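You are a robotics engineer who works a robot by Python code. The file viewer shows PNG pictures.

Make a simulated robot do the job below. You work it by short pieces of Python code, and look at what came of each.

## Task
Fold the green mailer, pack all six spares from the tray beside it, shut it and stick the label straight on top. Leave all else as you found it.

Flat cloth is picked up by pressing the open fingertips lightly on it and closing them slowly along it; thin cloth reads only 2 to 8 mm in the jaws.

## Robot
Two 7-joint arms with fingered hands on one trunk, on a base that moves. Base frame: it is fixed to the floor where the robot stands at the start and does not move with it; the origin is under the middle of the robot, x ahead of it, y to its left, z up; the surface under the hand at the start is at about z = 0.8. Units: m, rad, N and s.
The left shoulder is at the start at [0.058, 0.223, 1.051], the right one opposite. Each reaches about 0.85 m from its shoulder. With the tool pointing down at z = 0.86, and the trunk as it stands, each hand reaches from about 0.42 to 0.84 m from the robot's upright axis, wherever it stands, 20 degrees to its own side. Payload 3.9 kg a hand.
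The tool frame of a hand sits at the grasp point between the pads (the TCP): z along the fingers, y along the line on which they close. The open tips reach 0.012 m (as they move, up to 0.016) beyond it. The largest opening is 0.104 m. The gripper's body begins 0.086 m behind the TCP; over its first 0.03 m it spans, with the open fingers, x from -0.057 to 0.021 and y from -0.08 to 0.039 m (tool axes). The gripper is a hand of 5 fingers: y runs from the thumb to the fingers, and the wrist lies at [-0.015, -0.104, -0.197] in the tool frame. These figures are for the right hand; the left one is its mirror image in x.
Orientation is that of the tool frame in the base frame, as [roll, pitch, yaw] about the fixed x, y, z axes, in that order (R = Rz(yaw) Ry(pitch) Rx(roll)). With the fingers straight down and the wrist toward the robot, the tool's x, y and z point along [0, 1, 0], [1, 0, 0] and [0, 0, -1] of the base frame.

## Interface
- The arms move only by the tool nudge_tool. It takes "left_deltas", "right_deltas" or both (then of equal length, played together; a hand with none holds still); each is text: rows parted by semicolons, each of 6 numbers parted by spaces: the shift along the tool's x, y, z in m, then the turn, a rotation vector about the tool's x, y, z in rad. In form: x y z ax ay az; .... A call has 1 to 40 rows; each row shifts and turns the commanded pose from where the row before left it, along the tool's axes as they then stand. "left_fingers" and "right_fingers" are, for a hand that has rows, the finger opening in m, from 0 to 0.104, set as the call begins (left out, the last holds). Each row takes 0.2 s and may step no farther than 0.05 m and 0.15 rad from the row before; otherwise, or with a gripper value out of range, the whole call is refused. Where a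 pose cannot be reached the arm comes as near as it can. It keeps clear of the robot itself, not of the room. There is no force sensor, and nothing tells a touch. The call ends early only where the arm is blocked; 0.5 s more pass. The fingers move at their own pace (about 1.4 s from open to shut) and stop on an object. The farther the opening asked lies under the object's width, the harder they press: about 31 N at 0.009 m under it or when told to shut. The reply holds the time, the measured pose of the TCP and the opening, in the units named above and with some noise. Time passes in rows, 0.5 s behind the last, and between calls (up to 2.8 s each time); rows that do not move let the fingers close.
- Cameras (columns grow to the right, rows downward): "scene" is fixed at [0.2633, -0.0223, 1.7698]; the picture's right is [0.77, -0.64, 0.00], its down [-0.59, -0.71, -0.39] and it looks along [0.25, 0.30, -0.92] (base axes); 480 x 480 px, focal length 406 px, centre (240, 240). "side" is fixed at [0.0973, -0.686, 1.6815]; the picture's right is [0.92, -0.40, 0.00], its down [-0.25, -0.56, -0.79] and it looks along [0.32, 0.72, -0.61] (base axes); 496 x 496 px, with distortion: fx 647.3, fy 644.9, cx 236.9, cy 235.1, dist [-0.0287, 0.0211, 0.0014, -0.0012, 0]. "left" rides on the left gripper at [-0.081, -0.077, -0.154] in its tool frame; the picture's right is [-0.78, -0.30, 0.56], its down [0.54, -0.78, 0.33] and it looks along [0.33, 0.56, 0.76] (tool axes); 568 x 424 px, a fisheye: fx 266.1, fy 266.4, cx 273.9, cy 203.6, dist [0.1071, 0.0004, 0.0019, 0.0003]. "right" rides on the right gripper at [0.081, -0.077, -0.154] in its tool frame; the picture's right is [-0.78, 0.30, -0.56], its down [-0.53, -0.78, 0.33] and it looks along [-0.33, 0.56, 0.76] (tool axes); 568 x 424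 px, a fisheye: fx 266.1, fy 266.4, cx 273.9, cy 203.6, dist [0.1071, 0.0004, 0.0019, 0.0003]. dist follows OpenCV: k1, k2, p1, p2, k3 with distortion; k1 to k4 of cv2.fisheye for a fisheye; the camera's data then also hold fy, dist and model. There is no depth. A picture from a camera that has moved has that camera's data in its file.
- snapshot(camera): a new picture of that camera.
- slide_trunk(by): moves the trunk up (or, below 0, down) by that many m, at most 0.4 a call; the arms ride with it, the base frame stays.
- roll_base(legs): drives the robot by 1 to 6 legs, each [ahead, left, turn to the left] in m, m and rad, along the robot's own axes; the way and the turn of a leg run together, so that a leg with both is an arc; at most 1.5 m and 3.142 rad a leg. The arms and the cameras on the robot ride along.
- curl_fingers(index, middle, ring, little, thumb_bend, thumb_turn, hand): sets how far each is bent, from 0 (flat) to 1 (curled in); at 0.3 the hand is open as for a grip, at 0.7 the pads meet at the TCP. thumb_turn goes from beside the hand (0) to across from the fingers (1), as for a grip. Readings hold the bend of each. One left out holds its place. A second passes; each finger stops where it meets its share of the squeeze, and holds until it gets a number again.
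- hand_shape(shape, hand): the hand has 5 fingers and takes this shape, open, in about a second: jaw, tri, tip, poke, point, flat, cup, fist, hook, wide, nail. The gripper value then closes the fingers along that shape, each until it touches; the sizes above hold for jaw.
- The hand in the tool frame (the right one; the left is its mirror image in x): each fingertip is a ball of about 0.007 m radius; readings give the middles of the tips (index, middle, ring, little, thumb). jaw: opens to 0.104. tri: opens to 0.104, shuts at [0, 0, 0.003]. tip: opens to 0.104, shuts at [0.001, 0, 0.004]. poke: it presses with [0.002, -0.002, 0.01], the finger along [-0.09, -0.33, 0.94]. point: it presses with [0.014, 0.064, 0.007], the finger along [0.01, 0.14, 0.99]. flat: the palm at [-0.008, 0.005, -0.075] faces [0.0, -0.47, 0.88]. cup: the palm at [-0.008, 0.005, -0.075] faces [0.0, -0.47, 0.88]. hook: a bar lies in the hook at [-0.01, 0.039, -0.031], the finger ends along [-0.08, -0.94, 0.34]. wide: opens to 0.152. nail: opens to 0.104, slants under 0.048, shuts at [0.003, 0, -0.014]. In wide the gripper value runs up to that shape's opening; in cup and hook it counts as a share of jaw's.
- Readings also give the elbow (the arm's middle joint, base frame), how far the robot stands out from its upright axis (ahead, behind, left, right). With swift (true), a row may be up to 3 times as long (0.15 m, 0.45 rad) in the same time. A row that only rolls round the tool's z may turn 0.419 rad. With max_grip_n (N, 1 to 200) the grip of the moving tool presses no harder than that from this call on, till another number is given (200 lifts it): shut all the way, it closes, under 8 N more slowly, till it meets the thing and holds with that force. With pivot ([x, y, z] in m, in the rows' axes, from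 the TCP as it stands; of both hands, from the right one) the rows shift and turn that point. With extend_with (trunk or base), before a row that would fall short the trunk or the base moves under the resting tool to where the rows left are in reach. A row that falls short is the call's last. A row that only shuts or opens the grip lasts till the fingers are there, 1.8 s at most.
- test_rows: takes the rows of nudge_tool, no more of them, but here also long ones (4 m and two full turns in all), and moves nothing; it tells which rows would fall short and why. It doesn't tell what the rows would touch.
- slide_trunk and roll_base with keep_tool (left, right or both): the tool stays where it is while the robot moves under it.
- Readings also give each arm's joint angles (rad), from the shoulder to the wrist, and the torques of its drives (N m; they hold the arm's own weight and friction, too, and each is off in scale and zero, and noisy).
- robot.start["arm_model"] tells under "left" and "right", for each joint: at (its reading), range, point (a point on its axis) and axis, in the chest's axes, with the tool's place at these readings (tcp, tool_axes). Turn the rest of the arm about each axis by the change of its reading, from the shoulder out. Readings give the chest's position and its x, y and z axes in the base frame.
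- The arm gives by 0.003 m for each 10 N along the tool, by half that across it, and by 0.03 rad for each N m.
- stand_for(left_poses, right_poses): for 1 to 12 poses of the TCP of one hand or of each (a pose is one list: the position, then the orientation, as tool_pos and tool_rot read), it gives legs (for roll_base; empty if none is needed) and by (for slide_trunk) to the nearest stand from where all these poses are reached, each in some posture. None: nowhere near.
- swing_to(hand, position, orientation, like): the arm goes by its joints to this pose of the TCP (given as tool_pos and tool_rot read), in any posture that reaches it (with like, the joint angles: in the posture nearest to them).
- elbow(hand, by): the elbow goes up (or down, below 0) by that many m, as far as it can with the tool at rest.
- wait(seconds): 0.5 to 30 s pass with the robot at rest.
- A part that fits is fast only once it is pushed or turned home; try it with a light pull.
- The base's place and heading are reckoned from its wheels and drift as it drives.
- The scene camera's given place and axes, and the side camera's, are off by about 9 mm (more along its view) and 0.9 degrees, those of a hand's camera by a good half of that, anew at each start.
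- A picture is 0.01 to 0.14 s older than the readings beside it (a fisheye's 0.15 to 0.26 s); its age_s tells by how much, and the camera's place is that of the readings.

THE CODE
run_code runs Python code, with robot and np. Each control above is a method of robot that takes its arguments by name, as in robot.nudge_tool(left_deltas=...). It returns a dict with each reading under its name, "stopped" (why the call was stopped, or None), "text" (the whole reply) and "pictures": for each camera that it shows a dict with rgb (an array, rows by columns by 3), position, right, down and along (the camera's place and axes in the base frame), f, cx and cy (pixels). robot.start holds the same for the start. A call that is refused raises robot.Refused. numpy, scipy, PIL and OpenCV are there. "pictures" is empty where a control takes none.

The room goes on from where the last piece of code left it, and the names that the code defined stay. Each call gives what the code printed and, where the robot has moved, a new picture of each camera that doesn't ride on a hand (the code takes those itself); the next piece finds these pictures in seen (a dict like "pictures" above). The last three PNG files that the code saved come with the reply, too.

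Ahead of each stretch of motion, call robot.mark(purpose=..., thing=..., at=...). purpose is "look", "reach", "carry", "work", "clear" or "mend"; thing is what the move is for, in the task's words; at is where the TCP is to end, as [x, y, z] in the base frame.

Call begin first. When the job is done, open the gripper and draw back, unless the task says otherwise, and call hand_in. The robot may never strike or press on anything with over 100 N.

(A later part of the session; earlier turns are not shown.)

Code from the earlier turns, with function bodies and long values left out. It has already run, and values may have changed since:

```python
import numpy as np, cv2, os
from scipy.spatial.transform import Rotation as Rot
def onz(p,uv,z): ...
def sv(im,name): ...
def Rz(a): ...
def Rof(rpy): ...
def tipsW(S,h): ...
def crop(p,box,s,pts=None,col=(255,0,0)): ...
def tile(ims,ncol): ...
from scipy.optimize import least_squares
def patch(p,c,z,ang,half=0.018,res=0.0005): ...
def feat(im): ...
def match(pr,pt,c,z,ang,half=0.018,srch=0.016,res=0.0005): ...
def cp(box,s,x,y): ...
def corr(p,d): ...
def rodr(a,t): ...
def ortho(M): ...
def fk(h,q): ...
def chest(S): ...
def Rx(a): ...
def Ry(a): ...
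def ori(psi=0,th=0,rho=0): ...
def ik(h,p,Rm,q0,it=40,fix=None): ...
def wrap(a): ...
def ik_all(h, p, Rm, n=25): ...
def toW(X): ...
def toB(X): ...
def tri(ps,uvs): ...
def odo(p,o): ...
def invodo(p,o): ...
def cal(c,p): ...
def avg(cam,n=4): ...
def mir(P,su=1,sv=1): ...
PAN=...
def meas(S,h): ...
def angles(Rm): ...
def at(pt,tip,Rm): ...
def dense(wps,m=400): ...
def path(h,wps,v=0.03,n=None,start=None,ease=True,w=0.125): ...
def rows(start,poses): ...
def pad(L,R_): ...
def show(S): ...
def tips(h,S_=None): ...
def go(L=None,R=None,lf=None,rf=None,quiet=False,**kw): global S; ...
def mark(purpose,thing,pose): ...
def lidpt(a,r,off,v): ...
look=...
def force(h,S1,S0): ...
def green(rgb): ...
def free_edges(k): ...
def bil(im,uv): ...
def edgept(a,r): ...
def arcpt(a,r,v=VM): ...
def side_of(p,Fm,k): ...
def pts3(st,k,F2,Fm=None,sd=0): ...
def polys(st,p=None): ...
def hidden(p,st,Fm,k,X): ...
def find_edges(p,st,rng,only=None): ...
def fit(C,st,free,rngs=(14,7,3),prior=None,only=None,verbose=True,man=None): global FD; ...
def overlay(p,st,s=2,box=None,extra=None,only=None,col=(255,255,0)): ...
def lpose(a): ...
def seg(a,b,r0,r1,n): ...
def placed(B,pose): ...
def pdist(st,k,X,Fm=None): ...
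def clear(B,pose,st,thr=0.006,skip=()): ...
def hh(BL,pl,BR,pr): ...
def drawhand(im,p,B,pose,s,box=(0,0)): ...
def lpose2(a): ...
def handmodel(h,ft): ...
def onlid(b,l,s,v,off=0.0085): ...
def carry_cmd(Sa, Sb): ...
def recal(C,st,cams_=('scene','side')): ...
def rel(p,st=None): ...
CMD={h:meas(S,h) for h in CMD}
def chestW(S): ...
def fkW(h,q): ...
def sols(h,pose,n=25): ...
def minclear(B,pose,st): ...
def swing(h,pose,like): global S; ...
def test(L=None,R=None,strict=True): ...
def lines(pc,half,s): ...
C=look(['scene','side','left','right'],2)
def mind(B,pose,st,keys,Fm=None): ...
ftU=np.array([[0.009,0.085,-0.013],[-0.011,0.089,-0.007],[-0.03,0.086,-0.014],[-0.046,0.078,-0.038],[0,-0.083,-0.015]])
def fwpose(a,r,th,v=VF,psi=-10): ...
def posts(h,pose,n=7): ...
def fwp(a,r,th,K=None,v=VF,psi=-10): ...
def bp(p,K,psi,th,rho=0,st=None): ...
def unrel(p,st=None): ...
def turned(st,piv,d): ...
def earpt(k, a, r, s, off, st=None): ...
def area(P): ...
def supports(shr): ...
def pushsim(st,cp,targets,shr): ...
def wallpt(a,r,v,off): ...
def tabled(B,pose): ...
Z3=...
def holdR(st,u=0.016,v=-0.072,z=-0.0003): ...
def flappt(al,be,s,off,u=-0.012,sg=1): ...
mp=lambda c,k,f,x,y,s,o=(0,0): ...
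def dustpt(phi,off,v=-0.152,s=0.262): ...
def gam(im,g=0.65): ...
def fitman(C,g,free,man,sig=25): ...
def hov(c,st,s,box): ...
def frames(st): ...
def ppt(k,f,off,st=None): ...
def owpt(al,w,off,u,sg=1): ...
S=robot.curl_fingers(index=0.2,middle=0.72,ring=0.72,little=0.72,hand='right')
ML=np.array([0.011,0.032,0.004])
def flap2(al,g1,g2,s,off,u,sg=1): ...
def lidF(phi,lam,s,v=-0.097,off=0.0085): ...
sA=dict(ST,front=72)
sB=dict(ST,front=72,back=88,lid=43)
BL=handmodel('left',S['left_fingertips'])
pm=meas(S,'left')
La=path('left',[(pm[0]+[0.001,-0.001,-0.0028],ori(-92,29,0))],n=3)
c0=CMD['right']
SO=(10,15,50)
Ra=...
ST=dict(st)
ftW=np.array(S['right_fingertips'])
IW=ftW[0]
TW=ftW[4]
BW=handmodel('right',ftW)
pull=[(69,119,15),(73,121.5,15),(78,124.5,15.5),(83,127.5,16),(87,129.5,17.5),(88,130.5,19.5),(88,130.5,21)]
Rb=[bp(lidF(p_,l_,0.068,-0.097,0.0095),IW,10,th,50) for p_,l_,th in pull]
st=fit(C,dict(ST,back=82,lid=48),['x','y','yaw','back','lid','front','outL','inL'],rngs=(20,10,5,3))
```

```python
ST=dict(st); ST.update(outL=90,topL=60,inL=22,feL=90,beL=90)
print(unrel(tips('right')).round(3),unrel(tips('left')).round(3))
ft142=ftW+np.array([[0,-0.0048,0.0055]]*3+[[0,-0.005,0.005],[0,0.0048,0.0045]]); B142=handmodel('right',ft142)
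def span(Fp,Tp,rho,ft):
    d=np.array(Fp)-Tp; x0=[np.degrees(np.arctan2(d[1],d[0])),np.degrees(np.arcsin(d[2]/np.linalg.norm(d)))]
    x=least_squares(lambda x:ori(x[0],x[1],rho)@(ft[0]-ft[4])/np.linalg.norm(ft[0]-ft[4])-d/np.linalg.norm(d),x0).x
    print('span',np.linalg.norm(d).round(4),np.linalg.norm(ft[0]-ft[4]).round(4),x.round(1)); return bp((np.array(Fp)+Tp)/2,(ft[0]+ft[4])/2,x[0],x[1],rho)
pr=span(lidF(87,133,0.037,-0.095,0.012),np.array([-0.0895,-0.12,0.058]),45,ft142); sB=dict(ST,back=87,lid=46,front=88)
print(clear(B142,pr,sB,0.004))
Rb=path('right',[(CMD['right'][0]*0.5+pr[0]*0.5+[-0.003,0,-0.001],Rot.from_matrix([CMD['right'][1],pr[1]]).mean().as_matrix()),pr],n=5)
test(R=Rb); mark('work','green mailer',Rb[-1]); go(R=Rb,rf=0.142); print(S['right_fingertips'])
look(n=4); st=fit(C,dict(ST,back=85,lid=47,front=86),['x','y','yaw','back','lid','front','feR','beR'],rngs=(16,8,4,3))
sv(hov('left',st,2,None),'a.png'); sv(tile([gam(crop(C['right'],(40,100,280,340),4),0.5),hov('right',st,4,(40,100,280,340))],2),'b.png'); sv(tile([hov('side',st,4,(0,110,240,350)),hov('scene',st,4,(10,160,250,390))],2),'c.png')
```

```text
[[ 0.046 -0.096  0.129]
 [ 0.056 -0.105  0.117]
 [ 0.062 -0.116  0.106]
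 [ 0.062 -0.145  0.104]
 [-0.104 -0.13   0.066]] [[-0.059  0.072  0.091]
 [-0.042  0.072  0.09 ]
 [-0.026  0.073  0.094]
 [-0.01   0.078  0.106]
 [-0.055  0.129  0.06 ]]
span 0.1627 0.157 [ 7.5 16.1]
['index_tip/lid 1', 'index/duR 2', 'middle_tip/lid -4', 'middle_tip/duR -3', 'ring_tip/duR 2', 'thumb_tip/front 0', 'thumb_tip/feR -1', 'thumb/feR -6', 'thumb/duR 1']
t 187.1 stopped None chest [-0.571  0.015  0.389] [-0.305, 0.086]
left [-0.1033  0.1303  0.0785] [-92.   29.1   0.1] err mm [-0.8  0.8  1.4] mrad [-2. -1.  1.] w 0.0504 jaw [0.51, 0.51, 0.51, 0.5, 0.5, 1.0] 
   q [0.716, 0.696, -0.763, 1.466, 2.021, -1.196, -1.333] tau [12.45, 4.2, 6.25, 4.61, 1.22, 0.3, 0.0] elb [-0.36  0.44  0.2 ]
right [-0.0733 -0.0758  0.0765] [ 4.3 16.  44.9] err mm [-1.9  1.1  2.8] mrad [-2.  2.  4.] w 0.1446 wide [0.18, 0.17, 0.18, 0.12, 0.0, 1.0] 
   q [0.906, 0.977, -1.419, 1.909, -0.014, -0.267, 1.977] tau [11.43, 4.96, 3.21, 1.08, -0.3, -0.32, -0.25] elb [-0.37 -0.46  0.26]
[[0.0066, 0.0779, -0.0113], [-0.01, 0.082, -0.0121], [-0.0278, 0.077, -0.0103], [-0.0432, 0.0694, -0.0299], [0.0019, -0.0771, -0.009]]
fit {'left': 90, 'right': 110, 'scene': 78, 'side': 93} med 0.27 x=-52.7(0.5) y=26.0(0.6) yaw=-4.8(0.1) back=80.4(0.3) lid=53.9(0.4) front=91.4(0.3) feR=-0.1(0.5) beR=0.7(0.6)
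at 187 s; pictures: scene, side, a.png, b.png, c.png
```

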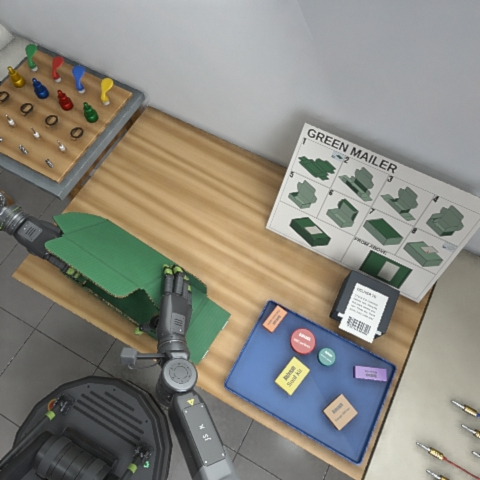

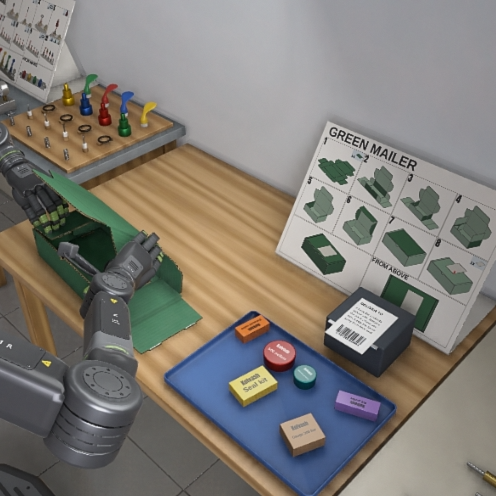

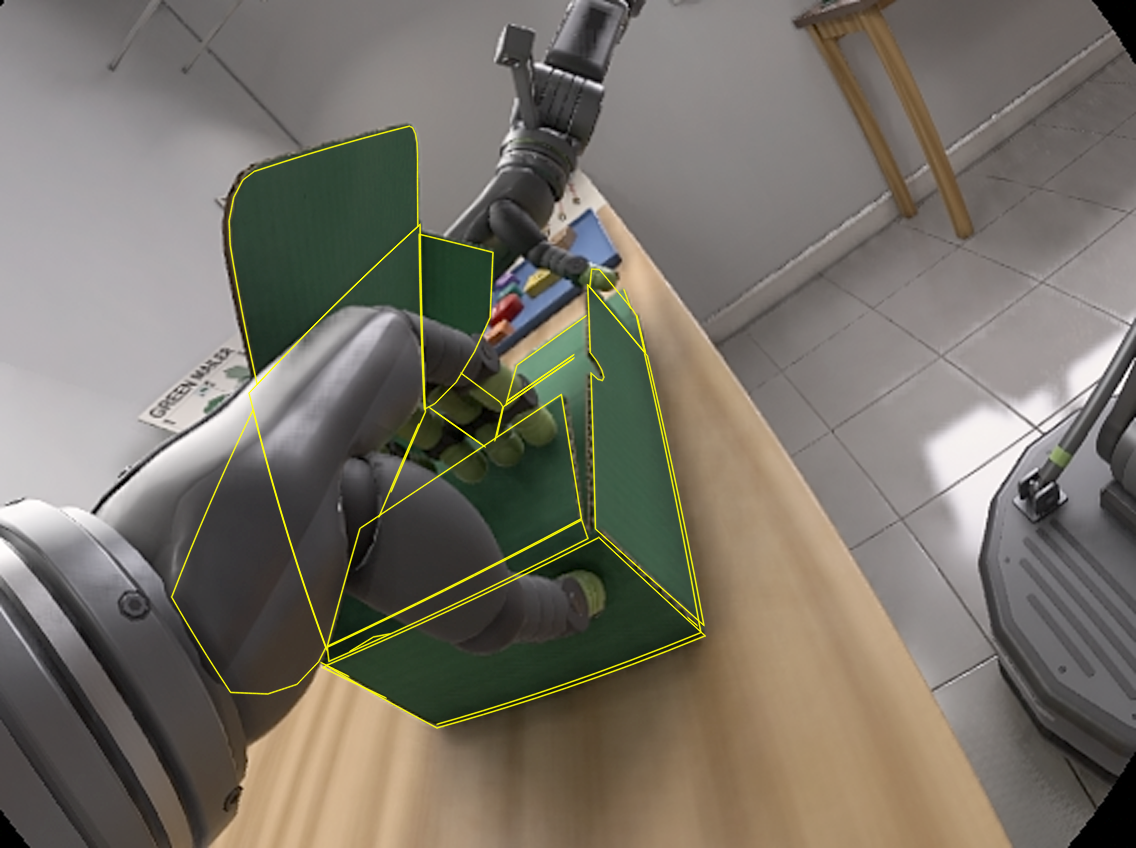

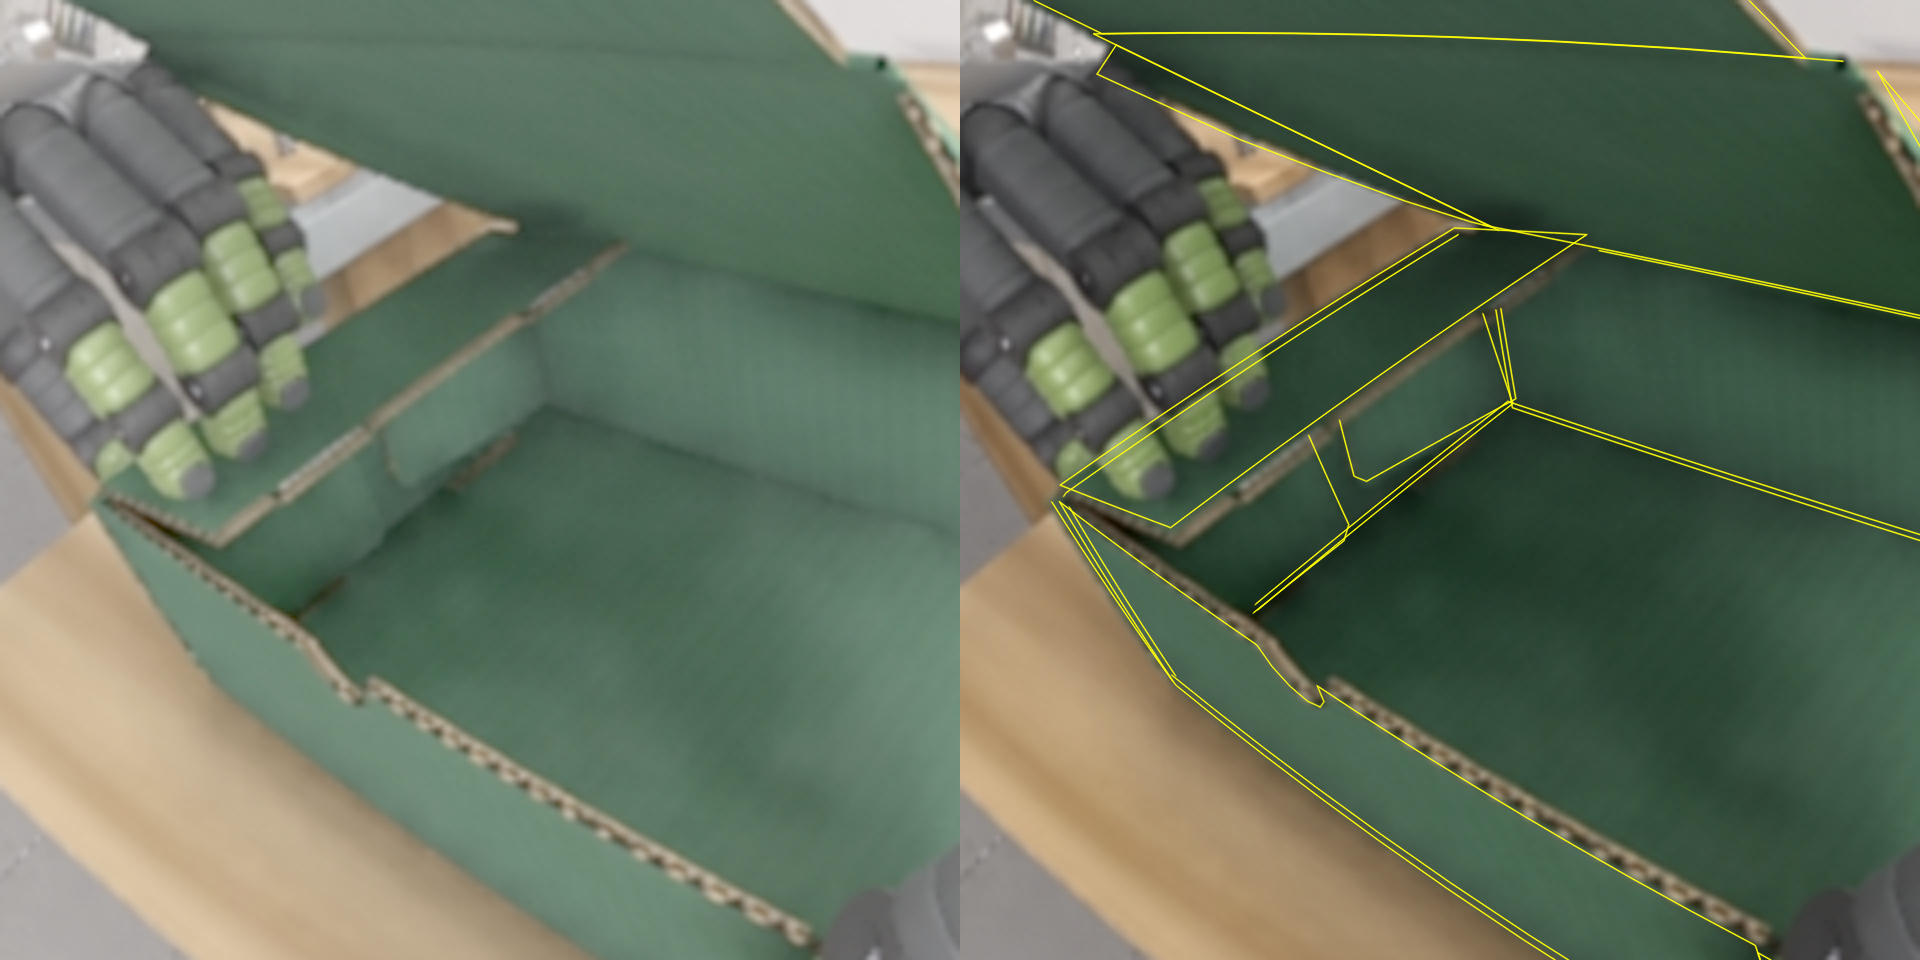

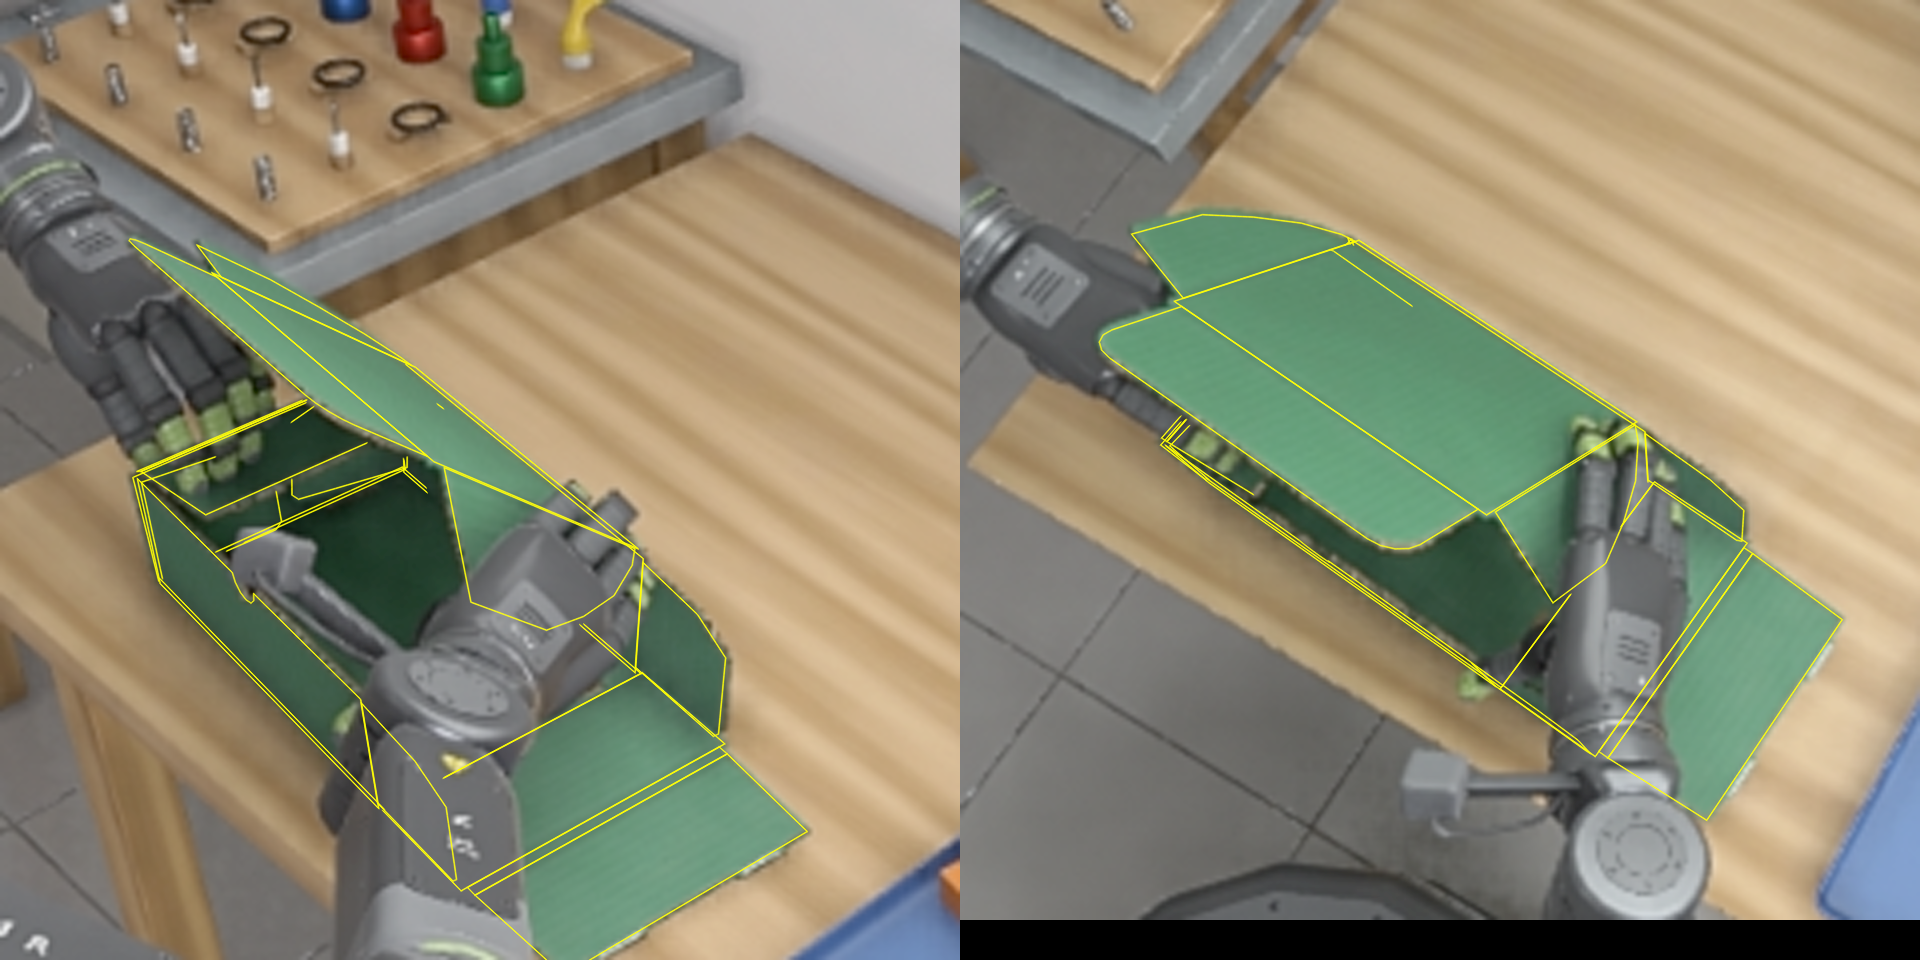

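```python
import inspect, linecache
ST=dict(st)
print(ST)
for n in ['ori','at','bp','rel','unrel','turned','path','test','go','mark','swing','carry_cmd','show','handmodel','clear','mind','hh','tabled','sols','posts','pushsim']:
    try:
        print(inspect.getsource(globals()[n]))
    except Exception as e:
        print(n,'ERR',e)
print({k:(v[0],v[1],v[2]) for k,v in PAN.items()})
look()
sv(tile([hov('left',st,1.5,None),hov('right',st,1.5,None)],2),'a.png')
sv(tile([gam(crop(C['scene'],(0,0,480,480),2)),gam(crop(C['side'],(0,0,496,496),2))],2),'b.png')
```

```text
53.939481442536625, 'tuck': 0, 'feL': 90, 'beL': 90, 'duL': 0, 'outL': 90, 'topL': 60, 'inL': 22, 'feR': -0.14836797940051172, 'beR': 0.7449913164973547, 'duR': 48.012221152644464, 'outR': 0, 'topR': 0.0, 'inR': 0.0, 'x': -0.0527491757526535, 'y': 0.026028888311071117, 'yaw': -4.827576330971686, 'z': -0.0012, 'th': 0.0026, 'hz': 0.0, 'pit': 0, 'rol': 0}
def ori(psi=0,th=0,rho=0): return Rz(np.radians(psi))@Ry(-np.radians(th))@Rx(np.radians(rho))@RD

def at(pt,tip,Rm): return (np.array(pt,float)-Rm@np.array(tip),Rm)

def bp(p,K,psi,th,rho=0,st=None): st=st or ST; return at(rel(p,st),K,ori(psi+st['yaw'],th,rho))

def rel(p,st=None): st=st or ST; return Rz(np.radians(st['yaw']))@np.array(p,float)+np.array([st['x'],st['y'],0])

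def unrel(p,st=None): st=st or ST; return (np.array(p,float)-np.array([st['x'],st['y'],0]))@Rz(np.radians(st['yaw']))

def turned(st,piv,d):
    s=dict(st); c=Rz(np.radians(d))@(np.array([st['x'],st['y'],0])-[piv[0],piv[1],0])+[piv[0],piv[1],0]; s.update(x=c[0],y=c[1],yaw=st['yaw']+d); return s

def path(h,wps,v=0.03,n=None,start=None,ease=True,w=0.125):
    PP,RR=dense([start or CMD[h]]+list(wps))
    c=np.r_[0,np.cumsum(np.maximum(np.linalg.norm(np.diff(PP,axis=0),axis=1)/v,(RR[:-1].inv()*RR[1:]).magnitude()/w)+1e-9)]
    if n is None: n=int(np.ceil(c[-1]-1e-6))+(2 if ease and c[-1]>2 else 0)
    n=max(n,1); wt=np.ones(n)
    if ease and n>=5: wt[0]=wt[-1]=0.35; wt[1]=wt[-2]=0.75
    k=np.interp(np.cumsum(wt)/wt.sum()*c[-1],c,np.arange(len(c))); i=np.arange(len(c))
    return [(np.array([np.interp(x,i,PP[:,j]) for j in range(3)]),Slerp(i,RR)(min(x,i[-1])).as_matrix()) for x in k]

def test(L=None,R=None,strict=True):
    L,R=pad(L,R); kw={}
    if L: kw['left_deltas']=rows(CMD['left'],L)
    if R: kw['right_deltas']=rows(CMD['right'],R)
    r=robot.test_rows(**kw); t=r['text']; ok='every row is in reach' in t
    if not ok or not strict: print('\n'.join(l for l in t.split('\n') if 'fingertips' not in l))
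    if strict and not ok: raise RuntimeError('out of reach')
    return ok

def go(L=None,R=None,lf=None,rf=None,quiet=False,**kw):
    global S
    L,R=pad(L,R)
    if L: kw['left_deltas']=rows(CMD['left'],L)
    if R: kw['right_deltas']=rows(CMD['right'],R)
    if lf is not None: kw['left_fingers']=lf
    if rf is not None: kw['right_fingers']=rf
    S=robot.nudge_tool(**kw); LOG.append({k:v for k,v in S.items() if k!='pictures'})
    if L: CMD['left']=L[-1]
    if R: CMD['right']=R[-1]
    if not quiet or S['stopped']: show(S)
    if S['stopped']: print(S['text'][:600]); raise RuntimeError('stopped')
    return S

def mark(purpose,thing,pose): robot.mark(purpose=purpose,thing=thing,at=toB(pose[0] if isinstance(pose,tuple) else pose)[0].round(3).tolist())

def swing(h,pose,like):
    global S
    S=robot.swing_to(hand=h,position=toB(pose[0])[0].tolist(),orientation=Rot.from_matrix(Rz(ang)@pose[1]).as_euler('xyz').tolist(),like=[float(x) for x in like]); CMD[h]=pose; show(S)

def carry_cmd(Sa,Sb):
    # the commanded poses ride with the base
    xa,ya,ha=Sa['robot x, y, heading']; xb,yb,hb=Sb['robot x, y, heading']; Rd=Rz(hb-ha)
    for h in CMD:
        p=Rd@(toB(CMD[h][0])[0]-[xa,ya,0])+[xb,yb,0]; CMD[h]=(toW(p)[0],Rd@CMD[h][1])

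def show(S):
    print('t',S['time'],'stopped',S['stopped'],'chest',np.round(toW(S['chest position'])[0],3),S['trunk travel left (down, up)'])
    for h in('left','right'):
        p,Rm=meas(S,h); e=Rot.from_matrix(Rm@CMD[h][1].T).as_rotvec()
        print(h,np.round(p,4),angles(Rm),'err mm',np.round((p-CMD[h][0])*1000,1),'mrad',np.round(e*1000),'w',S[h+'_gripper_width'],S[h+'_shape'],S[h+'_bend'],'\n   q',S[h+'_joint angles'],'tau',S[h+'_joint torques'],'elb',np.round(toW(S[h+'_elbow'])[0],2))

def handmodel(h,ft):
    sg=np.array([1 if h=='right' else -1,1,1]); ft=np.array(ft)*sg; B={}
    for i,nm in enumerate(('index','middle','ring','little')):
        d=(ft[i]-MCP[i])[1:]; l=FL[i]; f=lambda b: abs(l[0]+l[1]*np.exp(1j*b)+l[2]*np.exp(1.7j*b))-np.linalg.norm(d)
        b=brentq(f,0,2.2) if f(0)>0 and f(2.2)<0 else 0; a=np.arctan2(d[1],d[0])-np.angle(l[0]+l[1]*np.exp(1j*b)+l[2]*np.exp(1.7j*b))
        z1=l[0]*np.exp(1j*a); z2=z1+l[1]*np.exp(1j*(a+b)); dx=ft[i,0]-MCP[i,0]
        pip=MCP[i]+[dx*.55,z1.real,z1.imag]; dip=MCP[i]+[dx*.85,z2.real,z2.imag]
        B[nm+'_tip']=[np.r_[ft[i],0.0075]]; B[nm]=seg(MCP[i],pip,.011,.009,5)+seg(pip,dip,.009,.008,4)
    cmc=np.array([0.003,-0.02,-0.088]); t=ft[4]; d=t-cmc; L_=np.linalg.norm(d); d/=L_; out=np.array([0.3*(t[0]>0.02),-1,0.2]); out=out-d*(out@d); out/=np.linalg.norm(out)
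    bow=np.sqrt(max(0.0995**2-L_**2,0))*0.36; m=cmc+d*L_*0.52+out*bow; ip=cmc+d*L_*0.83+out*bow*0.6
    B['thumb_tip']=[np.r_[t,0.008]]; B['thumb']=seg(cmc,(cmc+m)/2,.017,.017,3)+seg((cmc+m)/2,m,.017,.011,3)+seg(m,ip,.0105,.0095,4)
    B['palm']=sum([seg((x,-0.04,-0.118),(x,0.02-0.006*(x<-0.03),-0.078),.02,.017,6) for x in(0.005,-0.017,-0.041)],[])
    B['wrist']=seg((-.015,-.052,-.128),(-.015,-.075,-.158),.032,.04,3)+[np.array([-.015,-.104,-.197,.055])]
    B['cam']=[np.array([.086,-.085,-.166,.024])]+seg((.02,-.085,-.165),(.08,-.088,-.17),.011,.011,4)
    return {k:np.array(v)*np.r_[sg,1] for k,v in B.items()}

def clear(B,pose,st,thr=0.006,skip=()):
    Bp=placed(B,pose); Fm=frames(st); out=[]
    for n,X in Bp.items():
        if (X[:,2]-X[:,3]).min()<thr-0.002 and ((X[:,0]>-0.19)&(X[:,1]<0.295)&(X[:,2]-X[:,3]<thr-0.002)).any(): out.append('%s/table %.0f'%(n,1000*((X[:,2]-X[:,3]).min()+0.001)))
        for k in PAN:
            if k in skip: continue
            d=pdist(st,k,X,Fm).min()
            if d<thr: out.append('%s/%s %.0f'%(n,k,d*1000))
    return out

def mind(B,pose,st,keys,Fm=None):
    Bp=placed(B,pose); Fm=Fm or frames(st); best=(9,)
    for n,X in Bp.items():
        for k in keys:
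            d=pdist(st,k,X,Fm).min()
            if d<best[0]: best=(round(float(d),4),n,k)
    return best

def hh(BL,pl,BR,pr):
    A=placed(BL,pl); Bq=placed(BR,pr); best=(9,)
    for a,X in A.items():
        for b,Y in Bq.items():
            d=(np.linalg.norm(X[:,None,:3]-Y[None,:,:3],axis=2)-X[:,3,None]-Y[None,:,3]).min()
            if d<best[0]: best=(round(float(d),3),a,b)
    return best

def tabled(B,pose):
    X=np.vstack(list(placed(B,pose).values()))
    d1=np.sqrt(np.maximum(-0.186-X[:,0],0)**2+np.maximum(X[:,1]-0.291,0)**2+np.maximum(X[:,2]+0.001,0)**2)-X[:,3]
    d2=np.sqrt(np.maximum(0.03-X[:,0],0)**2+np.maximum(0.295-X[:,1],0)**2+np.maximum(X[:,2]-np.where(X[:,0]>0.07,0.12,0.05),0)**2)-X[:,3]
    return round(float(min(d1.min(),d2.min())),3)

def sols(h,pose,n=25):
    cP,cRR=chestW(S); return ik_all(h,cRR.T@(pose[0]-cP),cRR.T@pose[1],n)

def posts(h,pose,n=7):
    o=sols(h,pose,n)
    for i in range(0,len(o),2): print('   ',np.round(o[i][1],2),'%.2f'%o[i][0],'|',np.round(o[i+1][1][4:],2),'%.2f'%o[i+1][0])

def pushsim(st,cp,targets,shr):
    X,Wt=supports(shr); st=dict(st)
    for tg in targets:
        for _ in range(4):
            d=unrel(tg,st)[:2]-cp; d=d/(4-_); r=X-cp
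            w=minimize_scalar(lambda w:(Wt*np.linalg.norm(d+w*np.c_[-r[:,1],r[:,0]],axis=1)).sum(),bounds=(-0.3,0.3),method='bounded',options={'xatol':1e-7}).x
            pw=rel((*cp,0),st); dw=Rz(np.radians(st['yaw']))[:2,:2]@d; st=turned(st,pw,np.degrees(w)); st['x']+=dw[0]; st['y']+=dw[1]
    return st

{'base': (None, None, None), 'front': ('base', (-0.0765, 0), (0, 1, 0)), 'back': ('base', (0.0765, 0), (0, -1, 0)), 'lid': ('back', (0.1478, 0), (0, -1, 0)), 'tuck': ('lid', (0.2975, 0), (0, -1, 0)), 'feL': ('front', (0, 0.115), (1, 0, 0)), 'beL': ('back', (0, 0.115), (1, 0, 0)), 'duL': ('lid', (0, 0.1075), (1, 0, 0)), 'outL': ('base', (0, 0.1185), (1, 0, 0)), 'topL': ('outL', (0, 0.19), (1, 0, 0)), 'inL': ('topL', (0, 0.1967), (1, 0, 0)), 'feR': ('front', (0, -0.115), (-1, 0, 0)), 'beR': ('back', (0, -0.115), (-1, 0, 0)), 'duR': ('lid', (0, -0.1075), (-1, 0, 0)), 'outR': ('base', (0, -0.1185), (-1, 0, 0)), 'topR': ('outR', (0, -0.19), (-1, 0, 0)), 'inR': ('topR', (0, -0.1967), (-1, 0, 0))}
at 187 s; pictures: a.png, b.png
```

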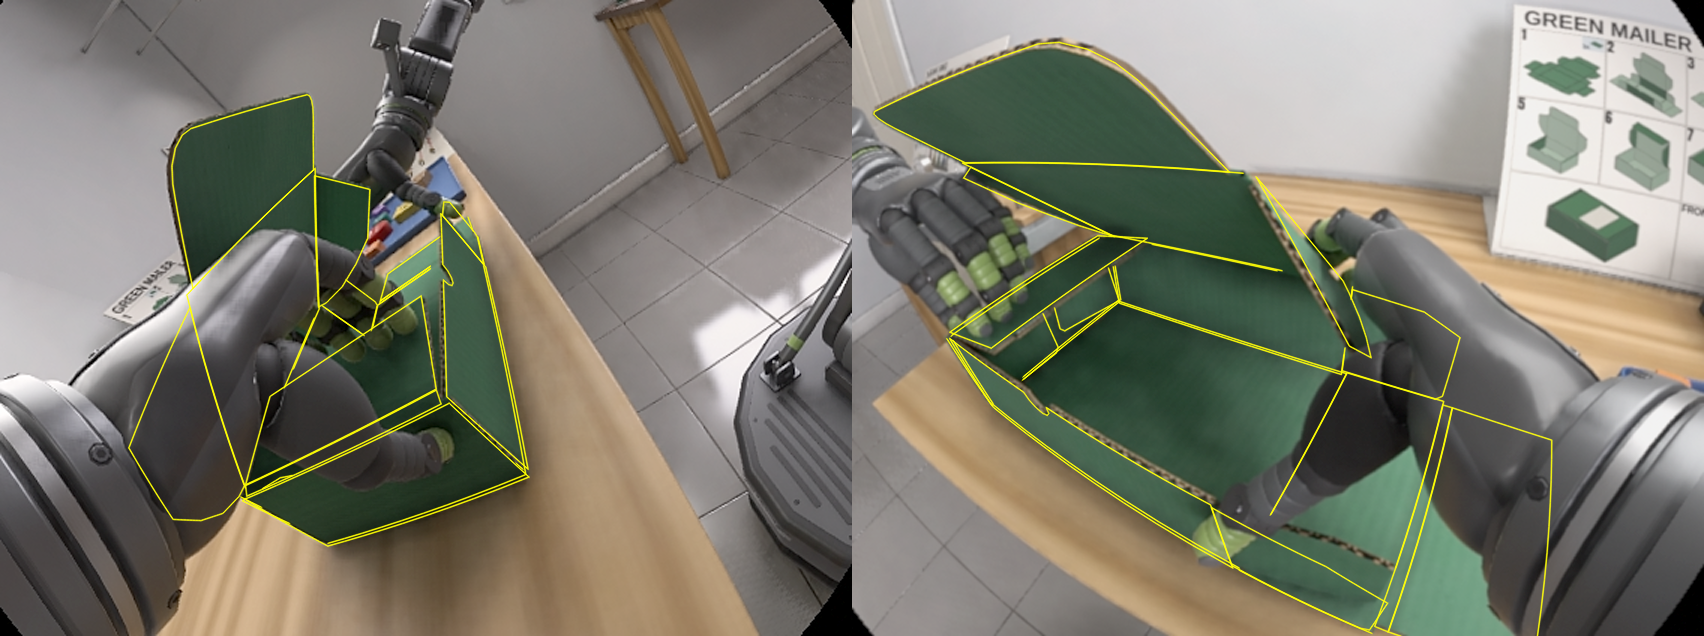

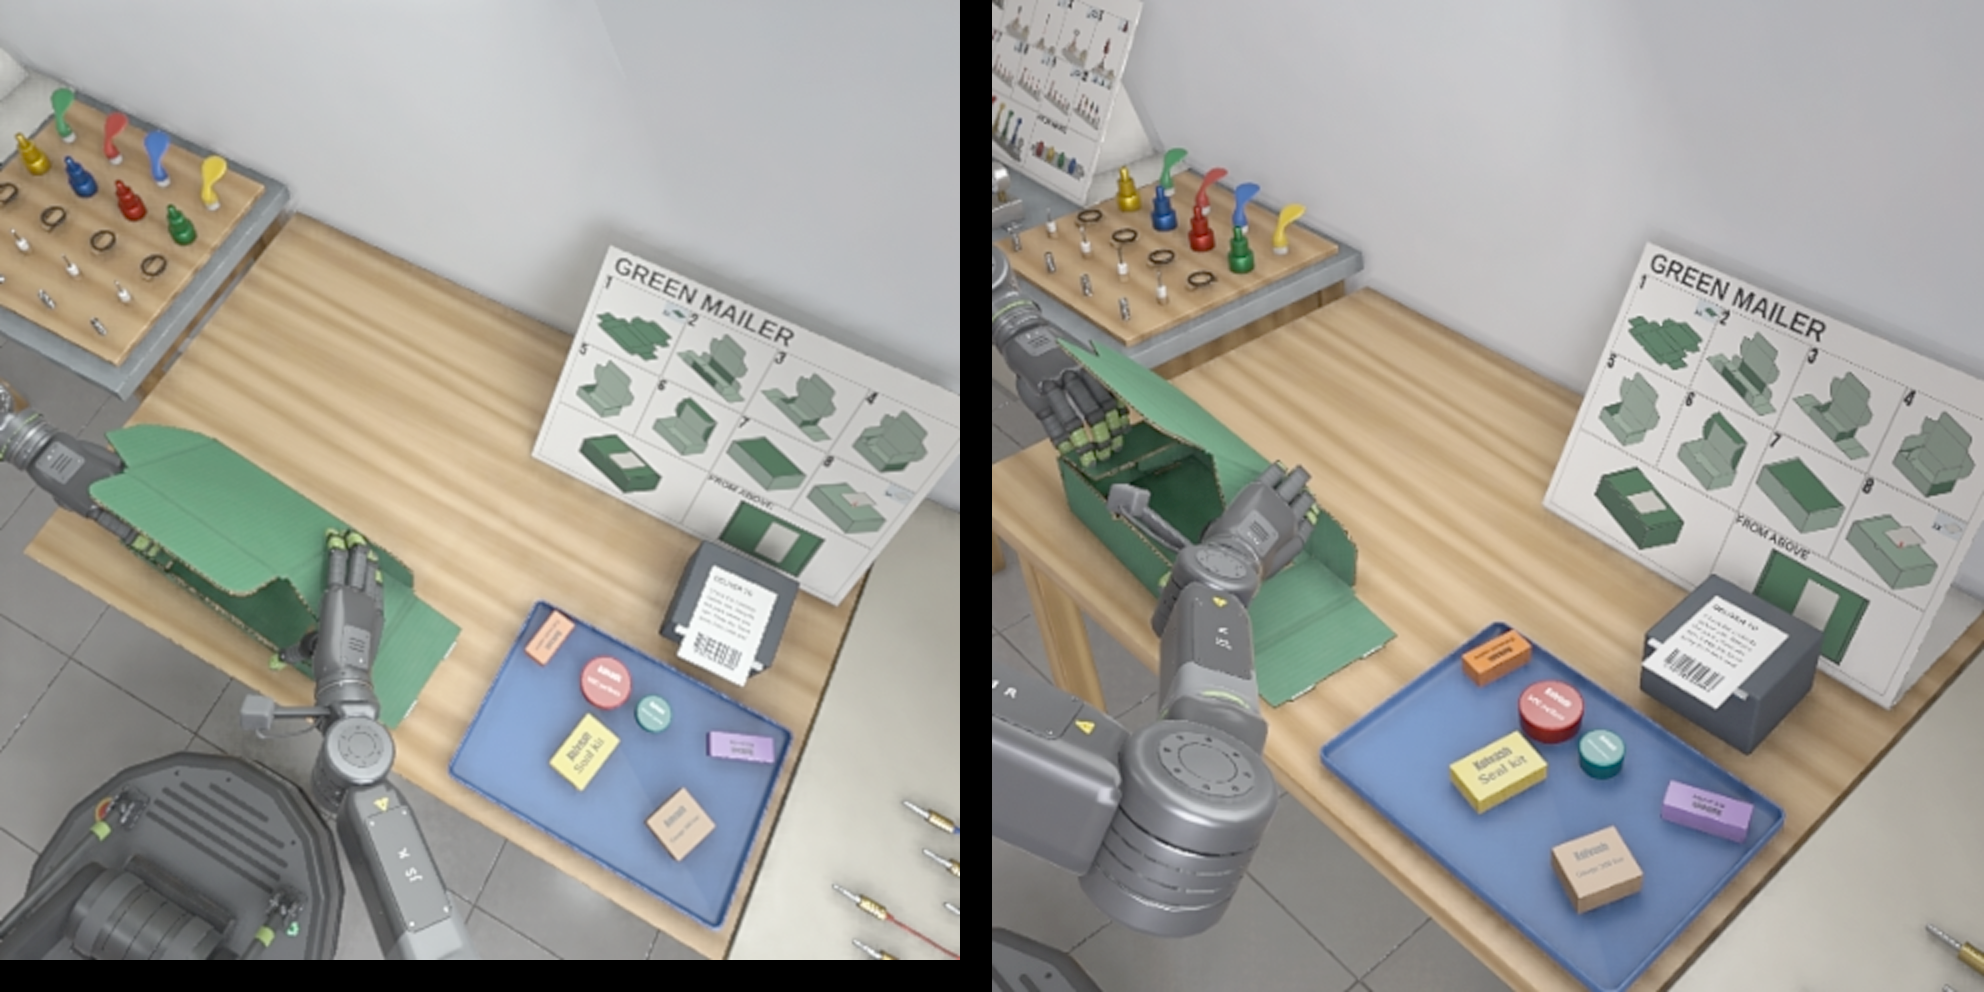

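```python
import re
ks=sorted([k for k in linecache.cache if re.match(r'code\d+$',k)],key=lambda k:int(k[4:]))
print(ks[-6:])
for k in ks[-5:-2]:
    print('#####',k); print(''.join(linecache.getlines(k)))
show(S)
for h in CMD: print(h,CMD[h][0],angles(CMD[h][1]),unrel(tips(h)).round(4))
sv(gam(crop(C['right'],(0,100,240,300),6),0.55),'a.png')
sv(gam(crop(C['left'],(140,100,380,380),4),0.55),'b.png')
```

```text
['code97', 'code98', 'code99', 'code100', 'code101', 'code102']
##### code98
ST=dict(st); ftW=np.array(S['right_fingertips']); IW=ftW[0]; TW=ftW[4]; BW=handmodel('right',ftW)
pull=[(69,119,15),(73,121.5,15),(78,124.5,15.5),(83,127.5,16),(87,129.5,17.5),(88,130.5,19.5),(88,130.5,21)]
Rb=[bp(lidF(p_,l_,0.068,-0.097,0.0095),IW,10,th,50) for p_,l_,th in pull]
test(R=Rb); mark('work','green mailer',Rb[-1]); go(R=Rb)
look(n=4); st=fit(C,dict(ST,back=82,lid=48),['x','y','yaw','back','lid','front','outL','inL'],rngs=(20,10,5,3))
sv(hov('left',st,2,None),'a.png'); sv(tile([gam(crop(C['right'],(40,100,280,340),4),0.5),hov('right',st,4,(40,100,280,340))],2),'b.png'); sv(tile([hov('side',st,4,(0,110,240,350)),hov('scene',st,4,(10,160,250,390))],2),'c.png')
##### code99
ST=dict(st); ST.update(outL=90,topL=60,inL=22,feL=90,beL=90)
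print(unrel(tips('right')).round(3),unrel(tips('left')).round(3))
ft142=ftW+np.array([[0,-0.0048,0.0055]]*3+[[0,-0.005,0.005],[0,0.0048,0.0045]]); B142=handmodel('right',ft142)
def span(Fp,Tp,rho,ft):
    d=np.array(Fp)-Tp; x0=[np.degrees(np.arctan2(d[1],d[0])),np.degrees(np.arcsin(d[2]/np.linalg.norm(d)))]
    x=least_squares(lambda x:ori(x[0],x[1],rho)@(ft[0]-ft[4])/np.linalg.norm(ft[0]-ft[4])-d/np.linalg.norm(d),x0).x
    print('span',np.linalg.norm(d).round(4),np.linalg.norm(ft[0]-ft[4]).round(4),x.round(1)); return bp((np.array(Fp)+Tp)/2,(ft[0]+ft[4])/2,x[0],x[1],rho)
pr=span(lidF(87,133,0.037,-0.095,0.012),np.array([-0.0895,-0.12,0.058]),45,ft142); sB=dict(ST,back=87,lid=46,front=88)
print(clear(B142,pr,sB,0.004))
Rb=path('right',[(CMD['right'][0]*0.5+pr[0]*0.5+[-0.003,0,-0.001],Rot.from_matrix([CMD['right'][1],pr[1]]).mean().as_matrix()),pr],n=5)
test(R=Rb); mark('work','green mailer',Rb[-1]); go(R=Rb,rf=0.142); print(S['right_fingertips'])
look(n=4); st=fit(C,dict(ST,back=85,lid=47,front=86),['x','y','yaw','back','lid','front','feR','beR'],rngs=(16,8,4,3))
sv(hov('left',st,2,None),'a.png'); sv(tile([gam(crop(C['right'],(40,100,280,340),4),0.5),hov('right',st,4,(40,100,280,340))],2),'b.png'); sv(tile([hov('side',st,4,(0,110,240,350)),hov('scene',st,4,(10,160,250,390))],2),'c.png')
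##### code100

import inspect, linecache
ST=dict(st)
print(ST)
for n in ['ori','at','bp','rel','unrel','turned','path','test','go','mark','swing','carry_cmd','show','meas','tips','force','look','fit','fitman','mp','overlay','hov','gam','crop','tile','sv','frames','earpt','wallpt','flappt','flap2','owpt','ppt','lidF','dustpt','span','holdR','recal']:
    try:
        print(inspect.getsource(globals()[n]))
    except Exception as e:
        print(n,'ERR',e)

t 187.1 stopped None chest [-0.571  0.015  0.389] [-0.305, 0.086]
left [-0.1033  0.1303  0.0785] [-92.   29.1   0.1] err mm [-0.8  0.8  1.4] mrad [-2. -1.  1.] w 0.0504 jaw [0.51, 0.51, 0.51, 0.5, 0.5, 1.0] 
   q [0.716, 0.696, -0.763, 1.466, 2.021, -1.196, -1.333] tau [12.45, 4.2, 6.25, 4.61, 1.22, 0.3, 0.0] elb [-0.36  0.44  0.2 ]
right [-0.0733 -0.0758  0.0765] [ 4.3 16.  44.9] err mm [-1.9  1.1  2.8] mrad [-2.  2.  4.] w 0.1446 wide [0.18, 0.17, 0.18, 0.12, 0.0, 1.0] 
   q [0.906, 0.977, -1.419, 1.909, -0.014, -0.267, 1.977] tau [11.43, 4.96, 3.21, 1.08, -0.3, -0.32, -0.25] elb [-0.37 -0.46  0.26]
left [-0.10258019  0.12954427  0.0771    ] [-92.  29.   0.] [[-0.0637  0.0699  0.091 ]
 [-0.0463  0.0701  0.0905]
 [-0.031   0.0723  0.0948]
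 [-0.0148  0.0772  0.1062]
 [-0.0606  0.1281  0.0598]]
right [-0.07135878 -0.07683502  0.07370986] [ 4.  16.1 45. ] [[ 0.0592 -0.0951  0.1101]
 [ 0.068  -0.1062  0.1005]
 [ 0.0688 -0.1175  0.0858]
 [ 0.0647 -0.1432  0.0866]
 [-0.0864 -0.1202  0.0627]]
at 187 s; pictures: a.png, b.png
```

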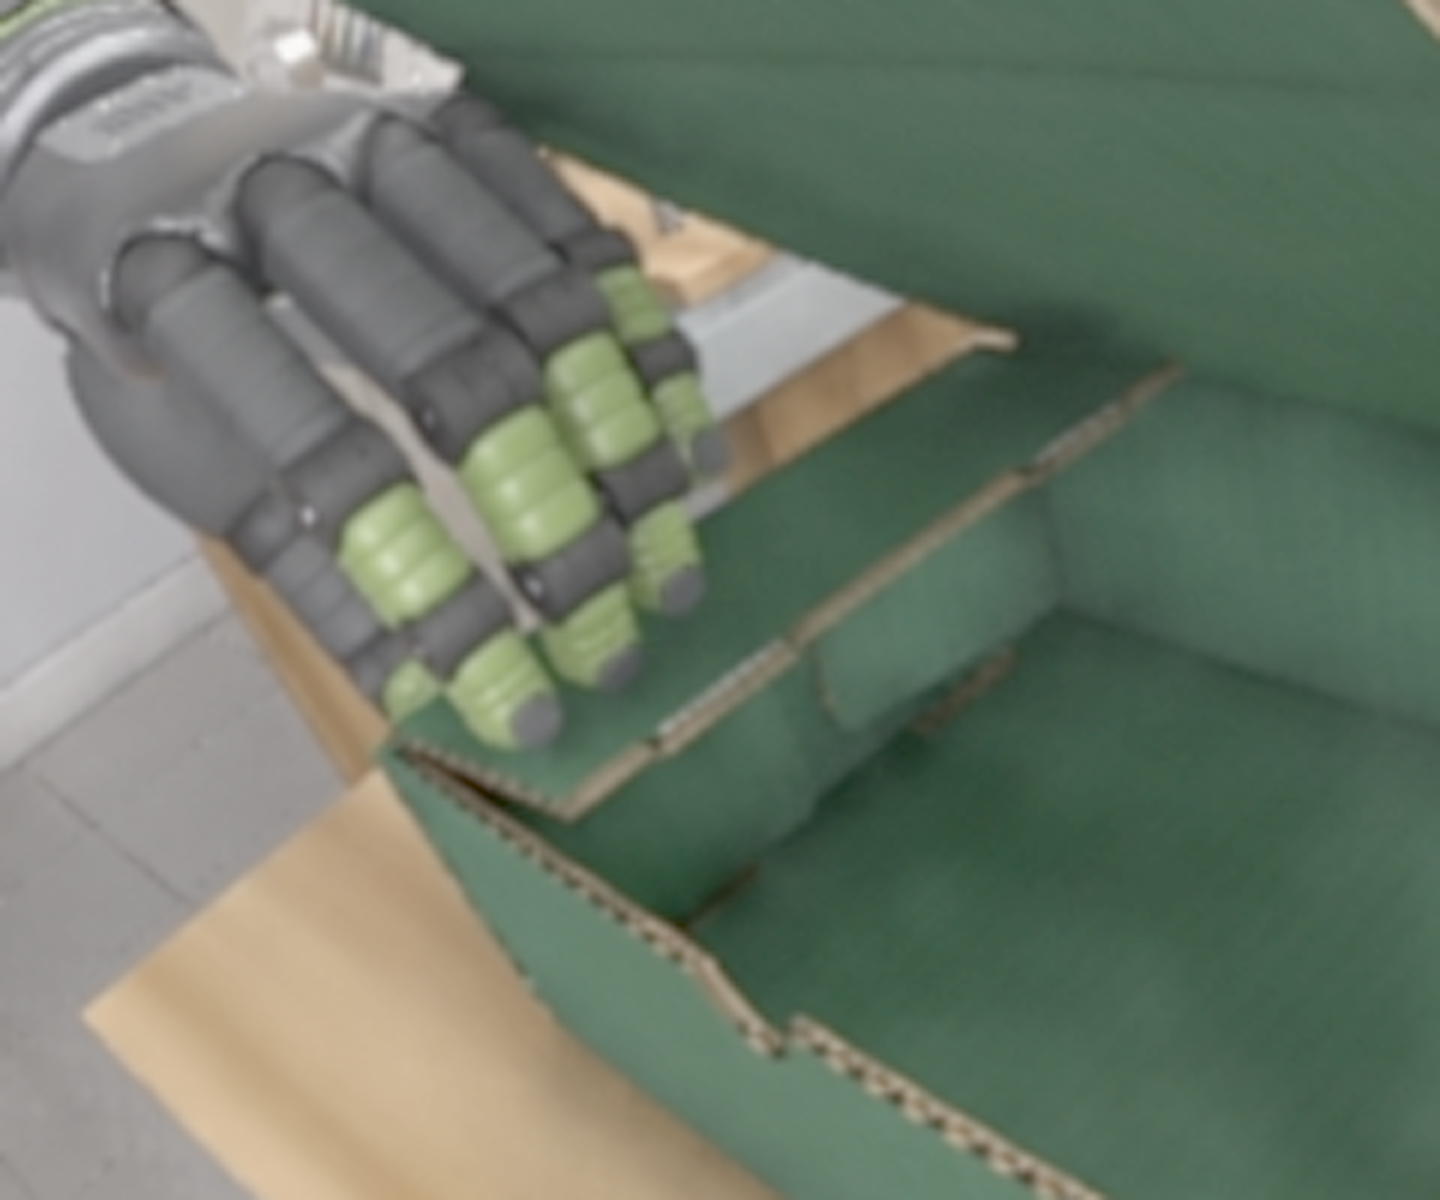

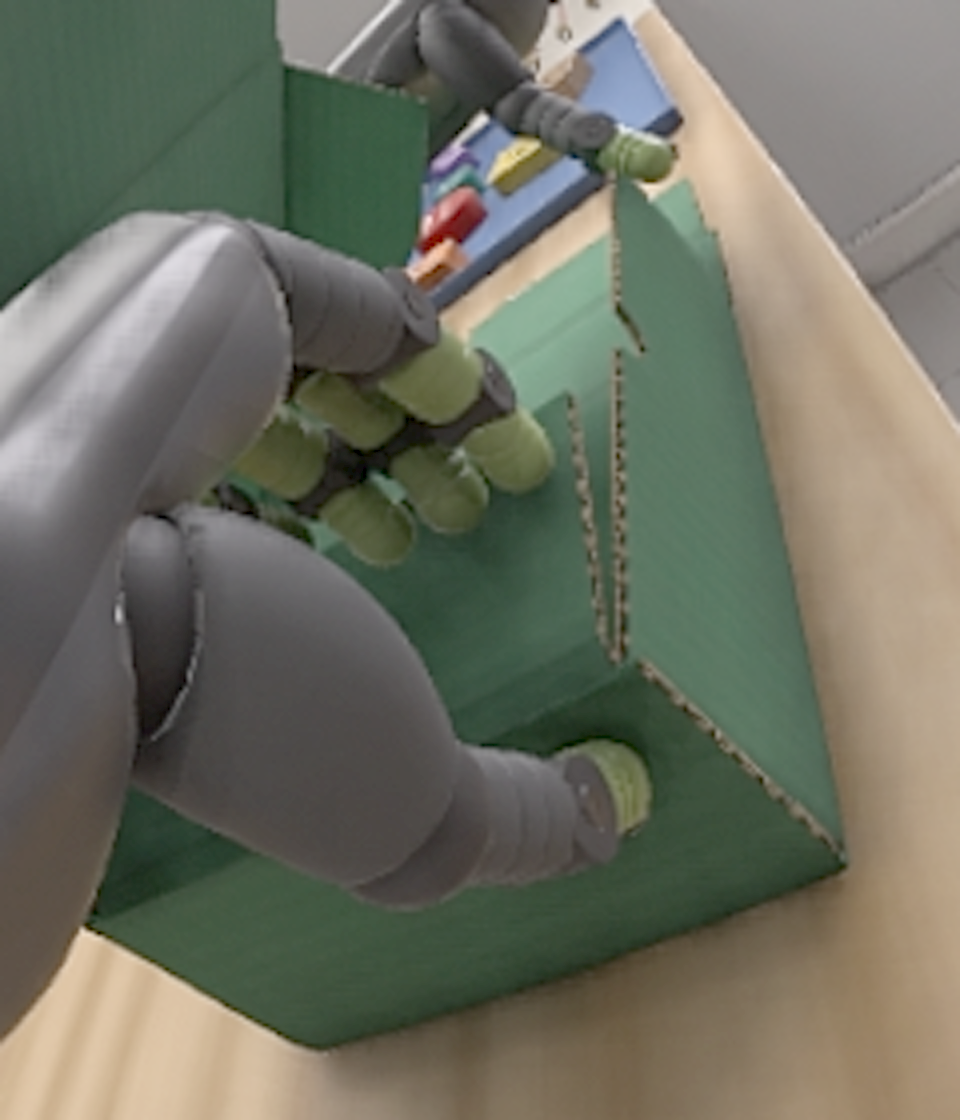

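```python
UF=-0.039
S0=S
wp=[bp(flap2(90,.7*b,.3*b,s,0.0085,UF),ML,-90,th) for b,s,th in[(90,.043,27),(100,.043,25),(114,.045,24)]]
for p in wp: print(unrel(p[0]).round(4),unrel(p[0]+p[1]@np.array(S['left_fingertips'])[4]).round(4),clear(BL,p,dict(ST,topL=70,inL=30),0.003) if 0 else '')
La=path('left',wp,v=0.008)
print(len(La))
test(L=La); mark('work','green mailer',La[-1]); go(L=La)
print(force('left',S,S0),force('right',S,S0))
look(n=4); st=fit(C,dict(ST,topL=80,inL=33,back=83),['x','y','yaw','back','lid','front','outL','topL','inL'],rngs=(16,8,4,3))
sv(hov('left',st,2,None),'a.png'); sv(tile([gam(crop(C['right'],(0,100,240,300),4),0.55),hov('right',st,4,(0,100,240,300))],2),'b.png'); sv(tile([hov('side',st,4,(0,110,240,350)),hov('scene',st,4,(10,160,250,390))],2),'c.png')
```

```text
[-0.05    0.0999  0.0721] [-0.05    0.129   0.0544] 
[-0.05    0.0991  0.0648] [-0.05    0.1288  0.0482] 
[-0.05    0.0982  0.0528] [-0.05    0.1282  0.0367] 
6
t 188.9 stopped None chest [-0.571  0.015  0.391] [-0.305, 0.086]
left [-0.0941  0.128   0.0548] [-95.   24.4  -0.1] err mm [ 0.3 -0.1  2. ] mrad [-7.  2. -3.] w 0.0502 jaw [0.51, 0.5, 0.51, 0.5, 0.5, 1.0] 
   q [0.778, 0.648, -0.84, 1.375, 1.965, -1.236, -1.367] tau [11.18, 2.96, 4.51, 3.84, 0.6, 0.0, 0.02] elb [-0.34  0.43  0.2 ]
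right [-0.0739 -0.0754  0.0761] [ 4.1 15.5 45. ] err mm [-2.5  1.4  2.4] mrad [-1. 10.  0.] w 0.1441 wide [0.2, 0.17, 0.18, 0.12, 0.0, 1.0] 
   q [0.906, 0.976, -1.424, 1.908, -0.01, -0.269, 1.979] tau [12.37, 4.88, 4.26, 0.85, -0.51, -0.1, -0.33] elb [-0.37 -0.47  0.26]
[-0.7 -1.1 -4.4] [1.2 0.3 1.5]
fit {'left': 88, 'right': 108, 'scene': 86, 'side': 81} med 0.27 x=-48.9(0.5) y=25.5(0.6) yaw=-5.7(0.1) back=82.8(0.3) lid=55.2(0.3) front=90.8(0.3) outL=87.0(3.8) topL=84.9(15.6) inL=31.2(19.1)
at 189 s; pictures: scene, side, a.png, b.png, c.png
```

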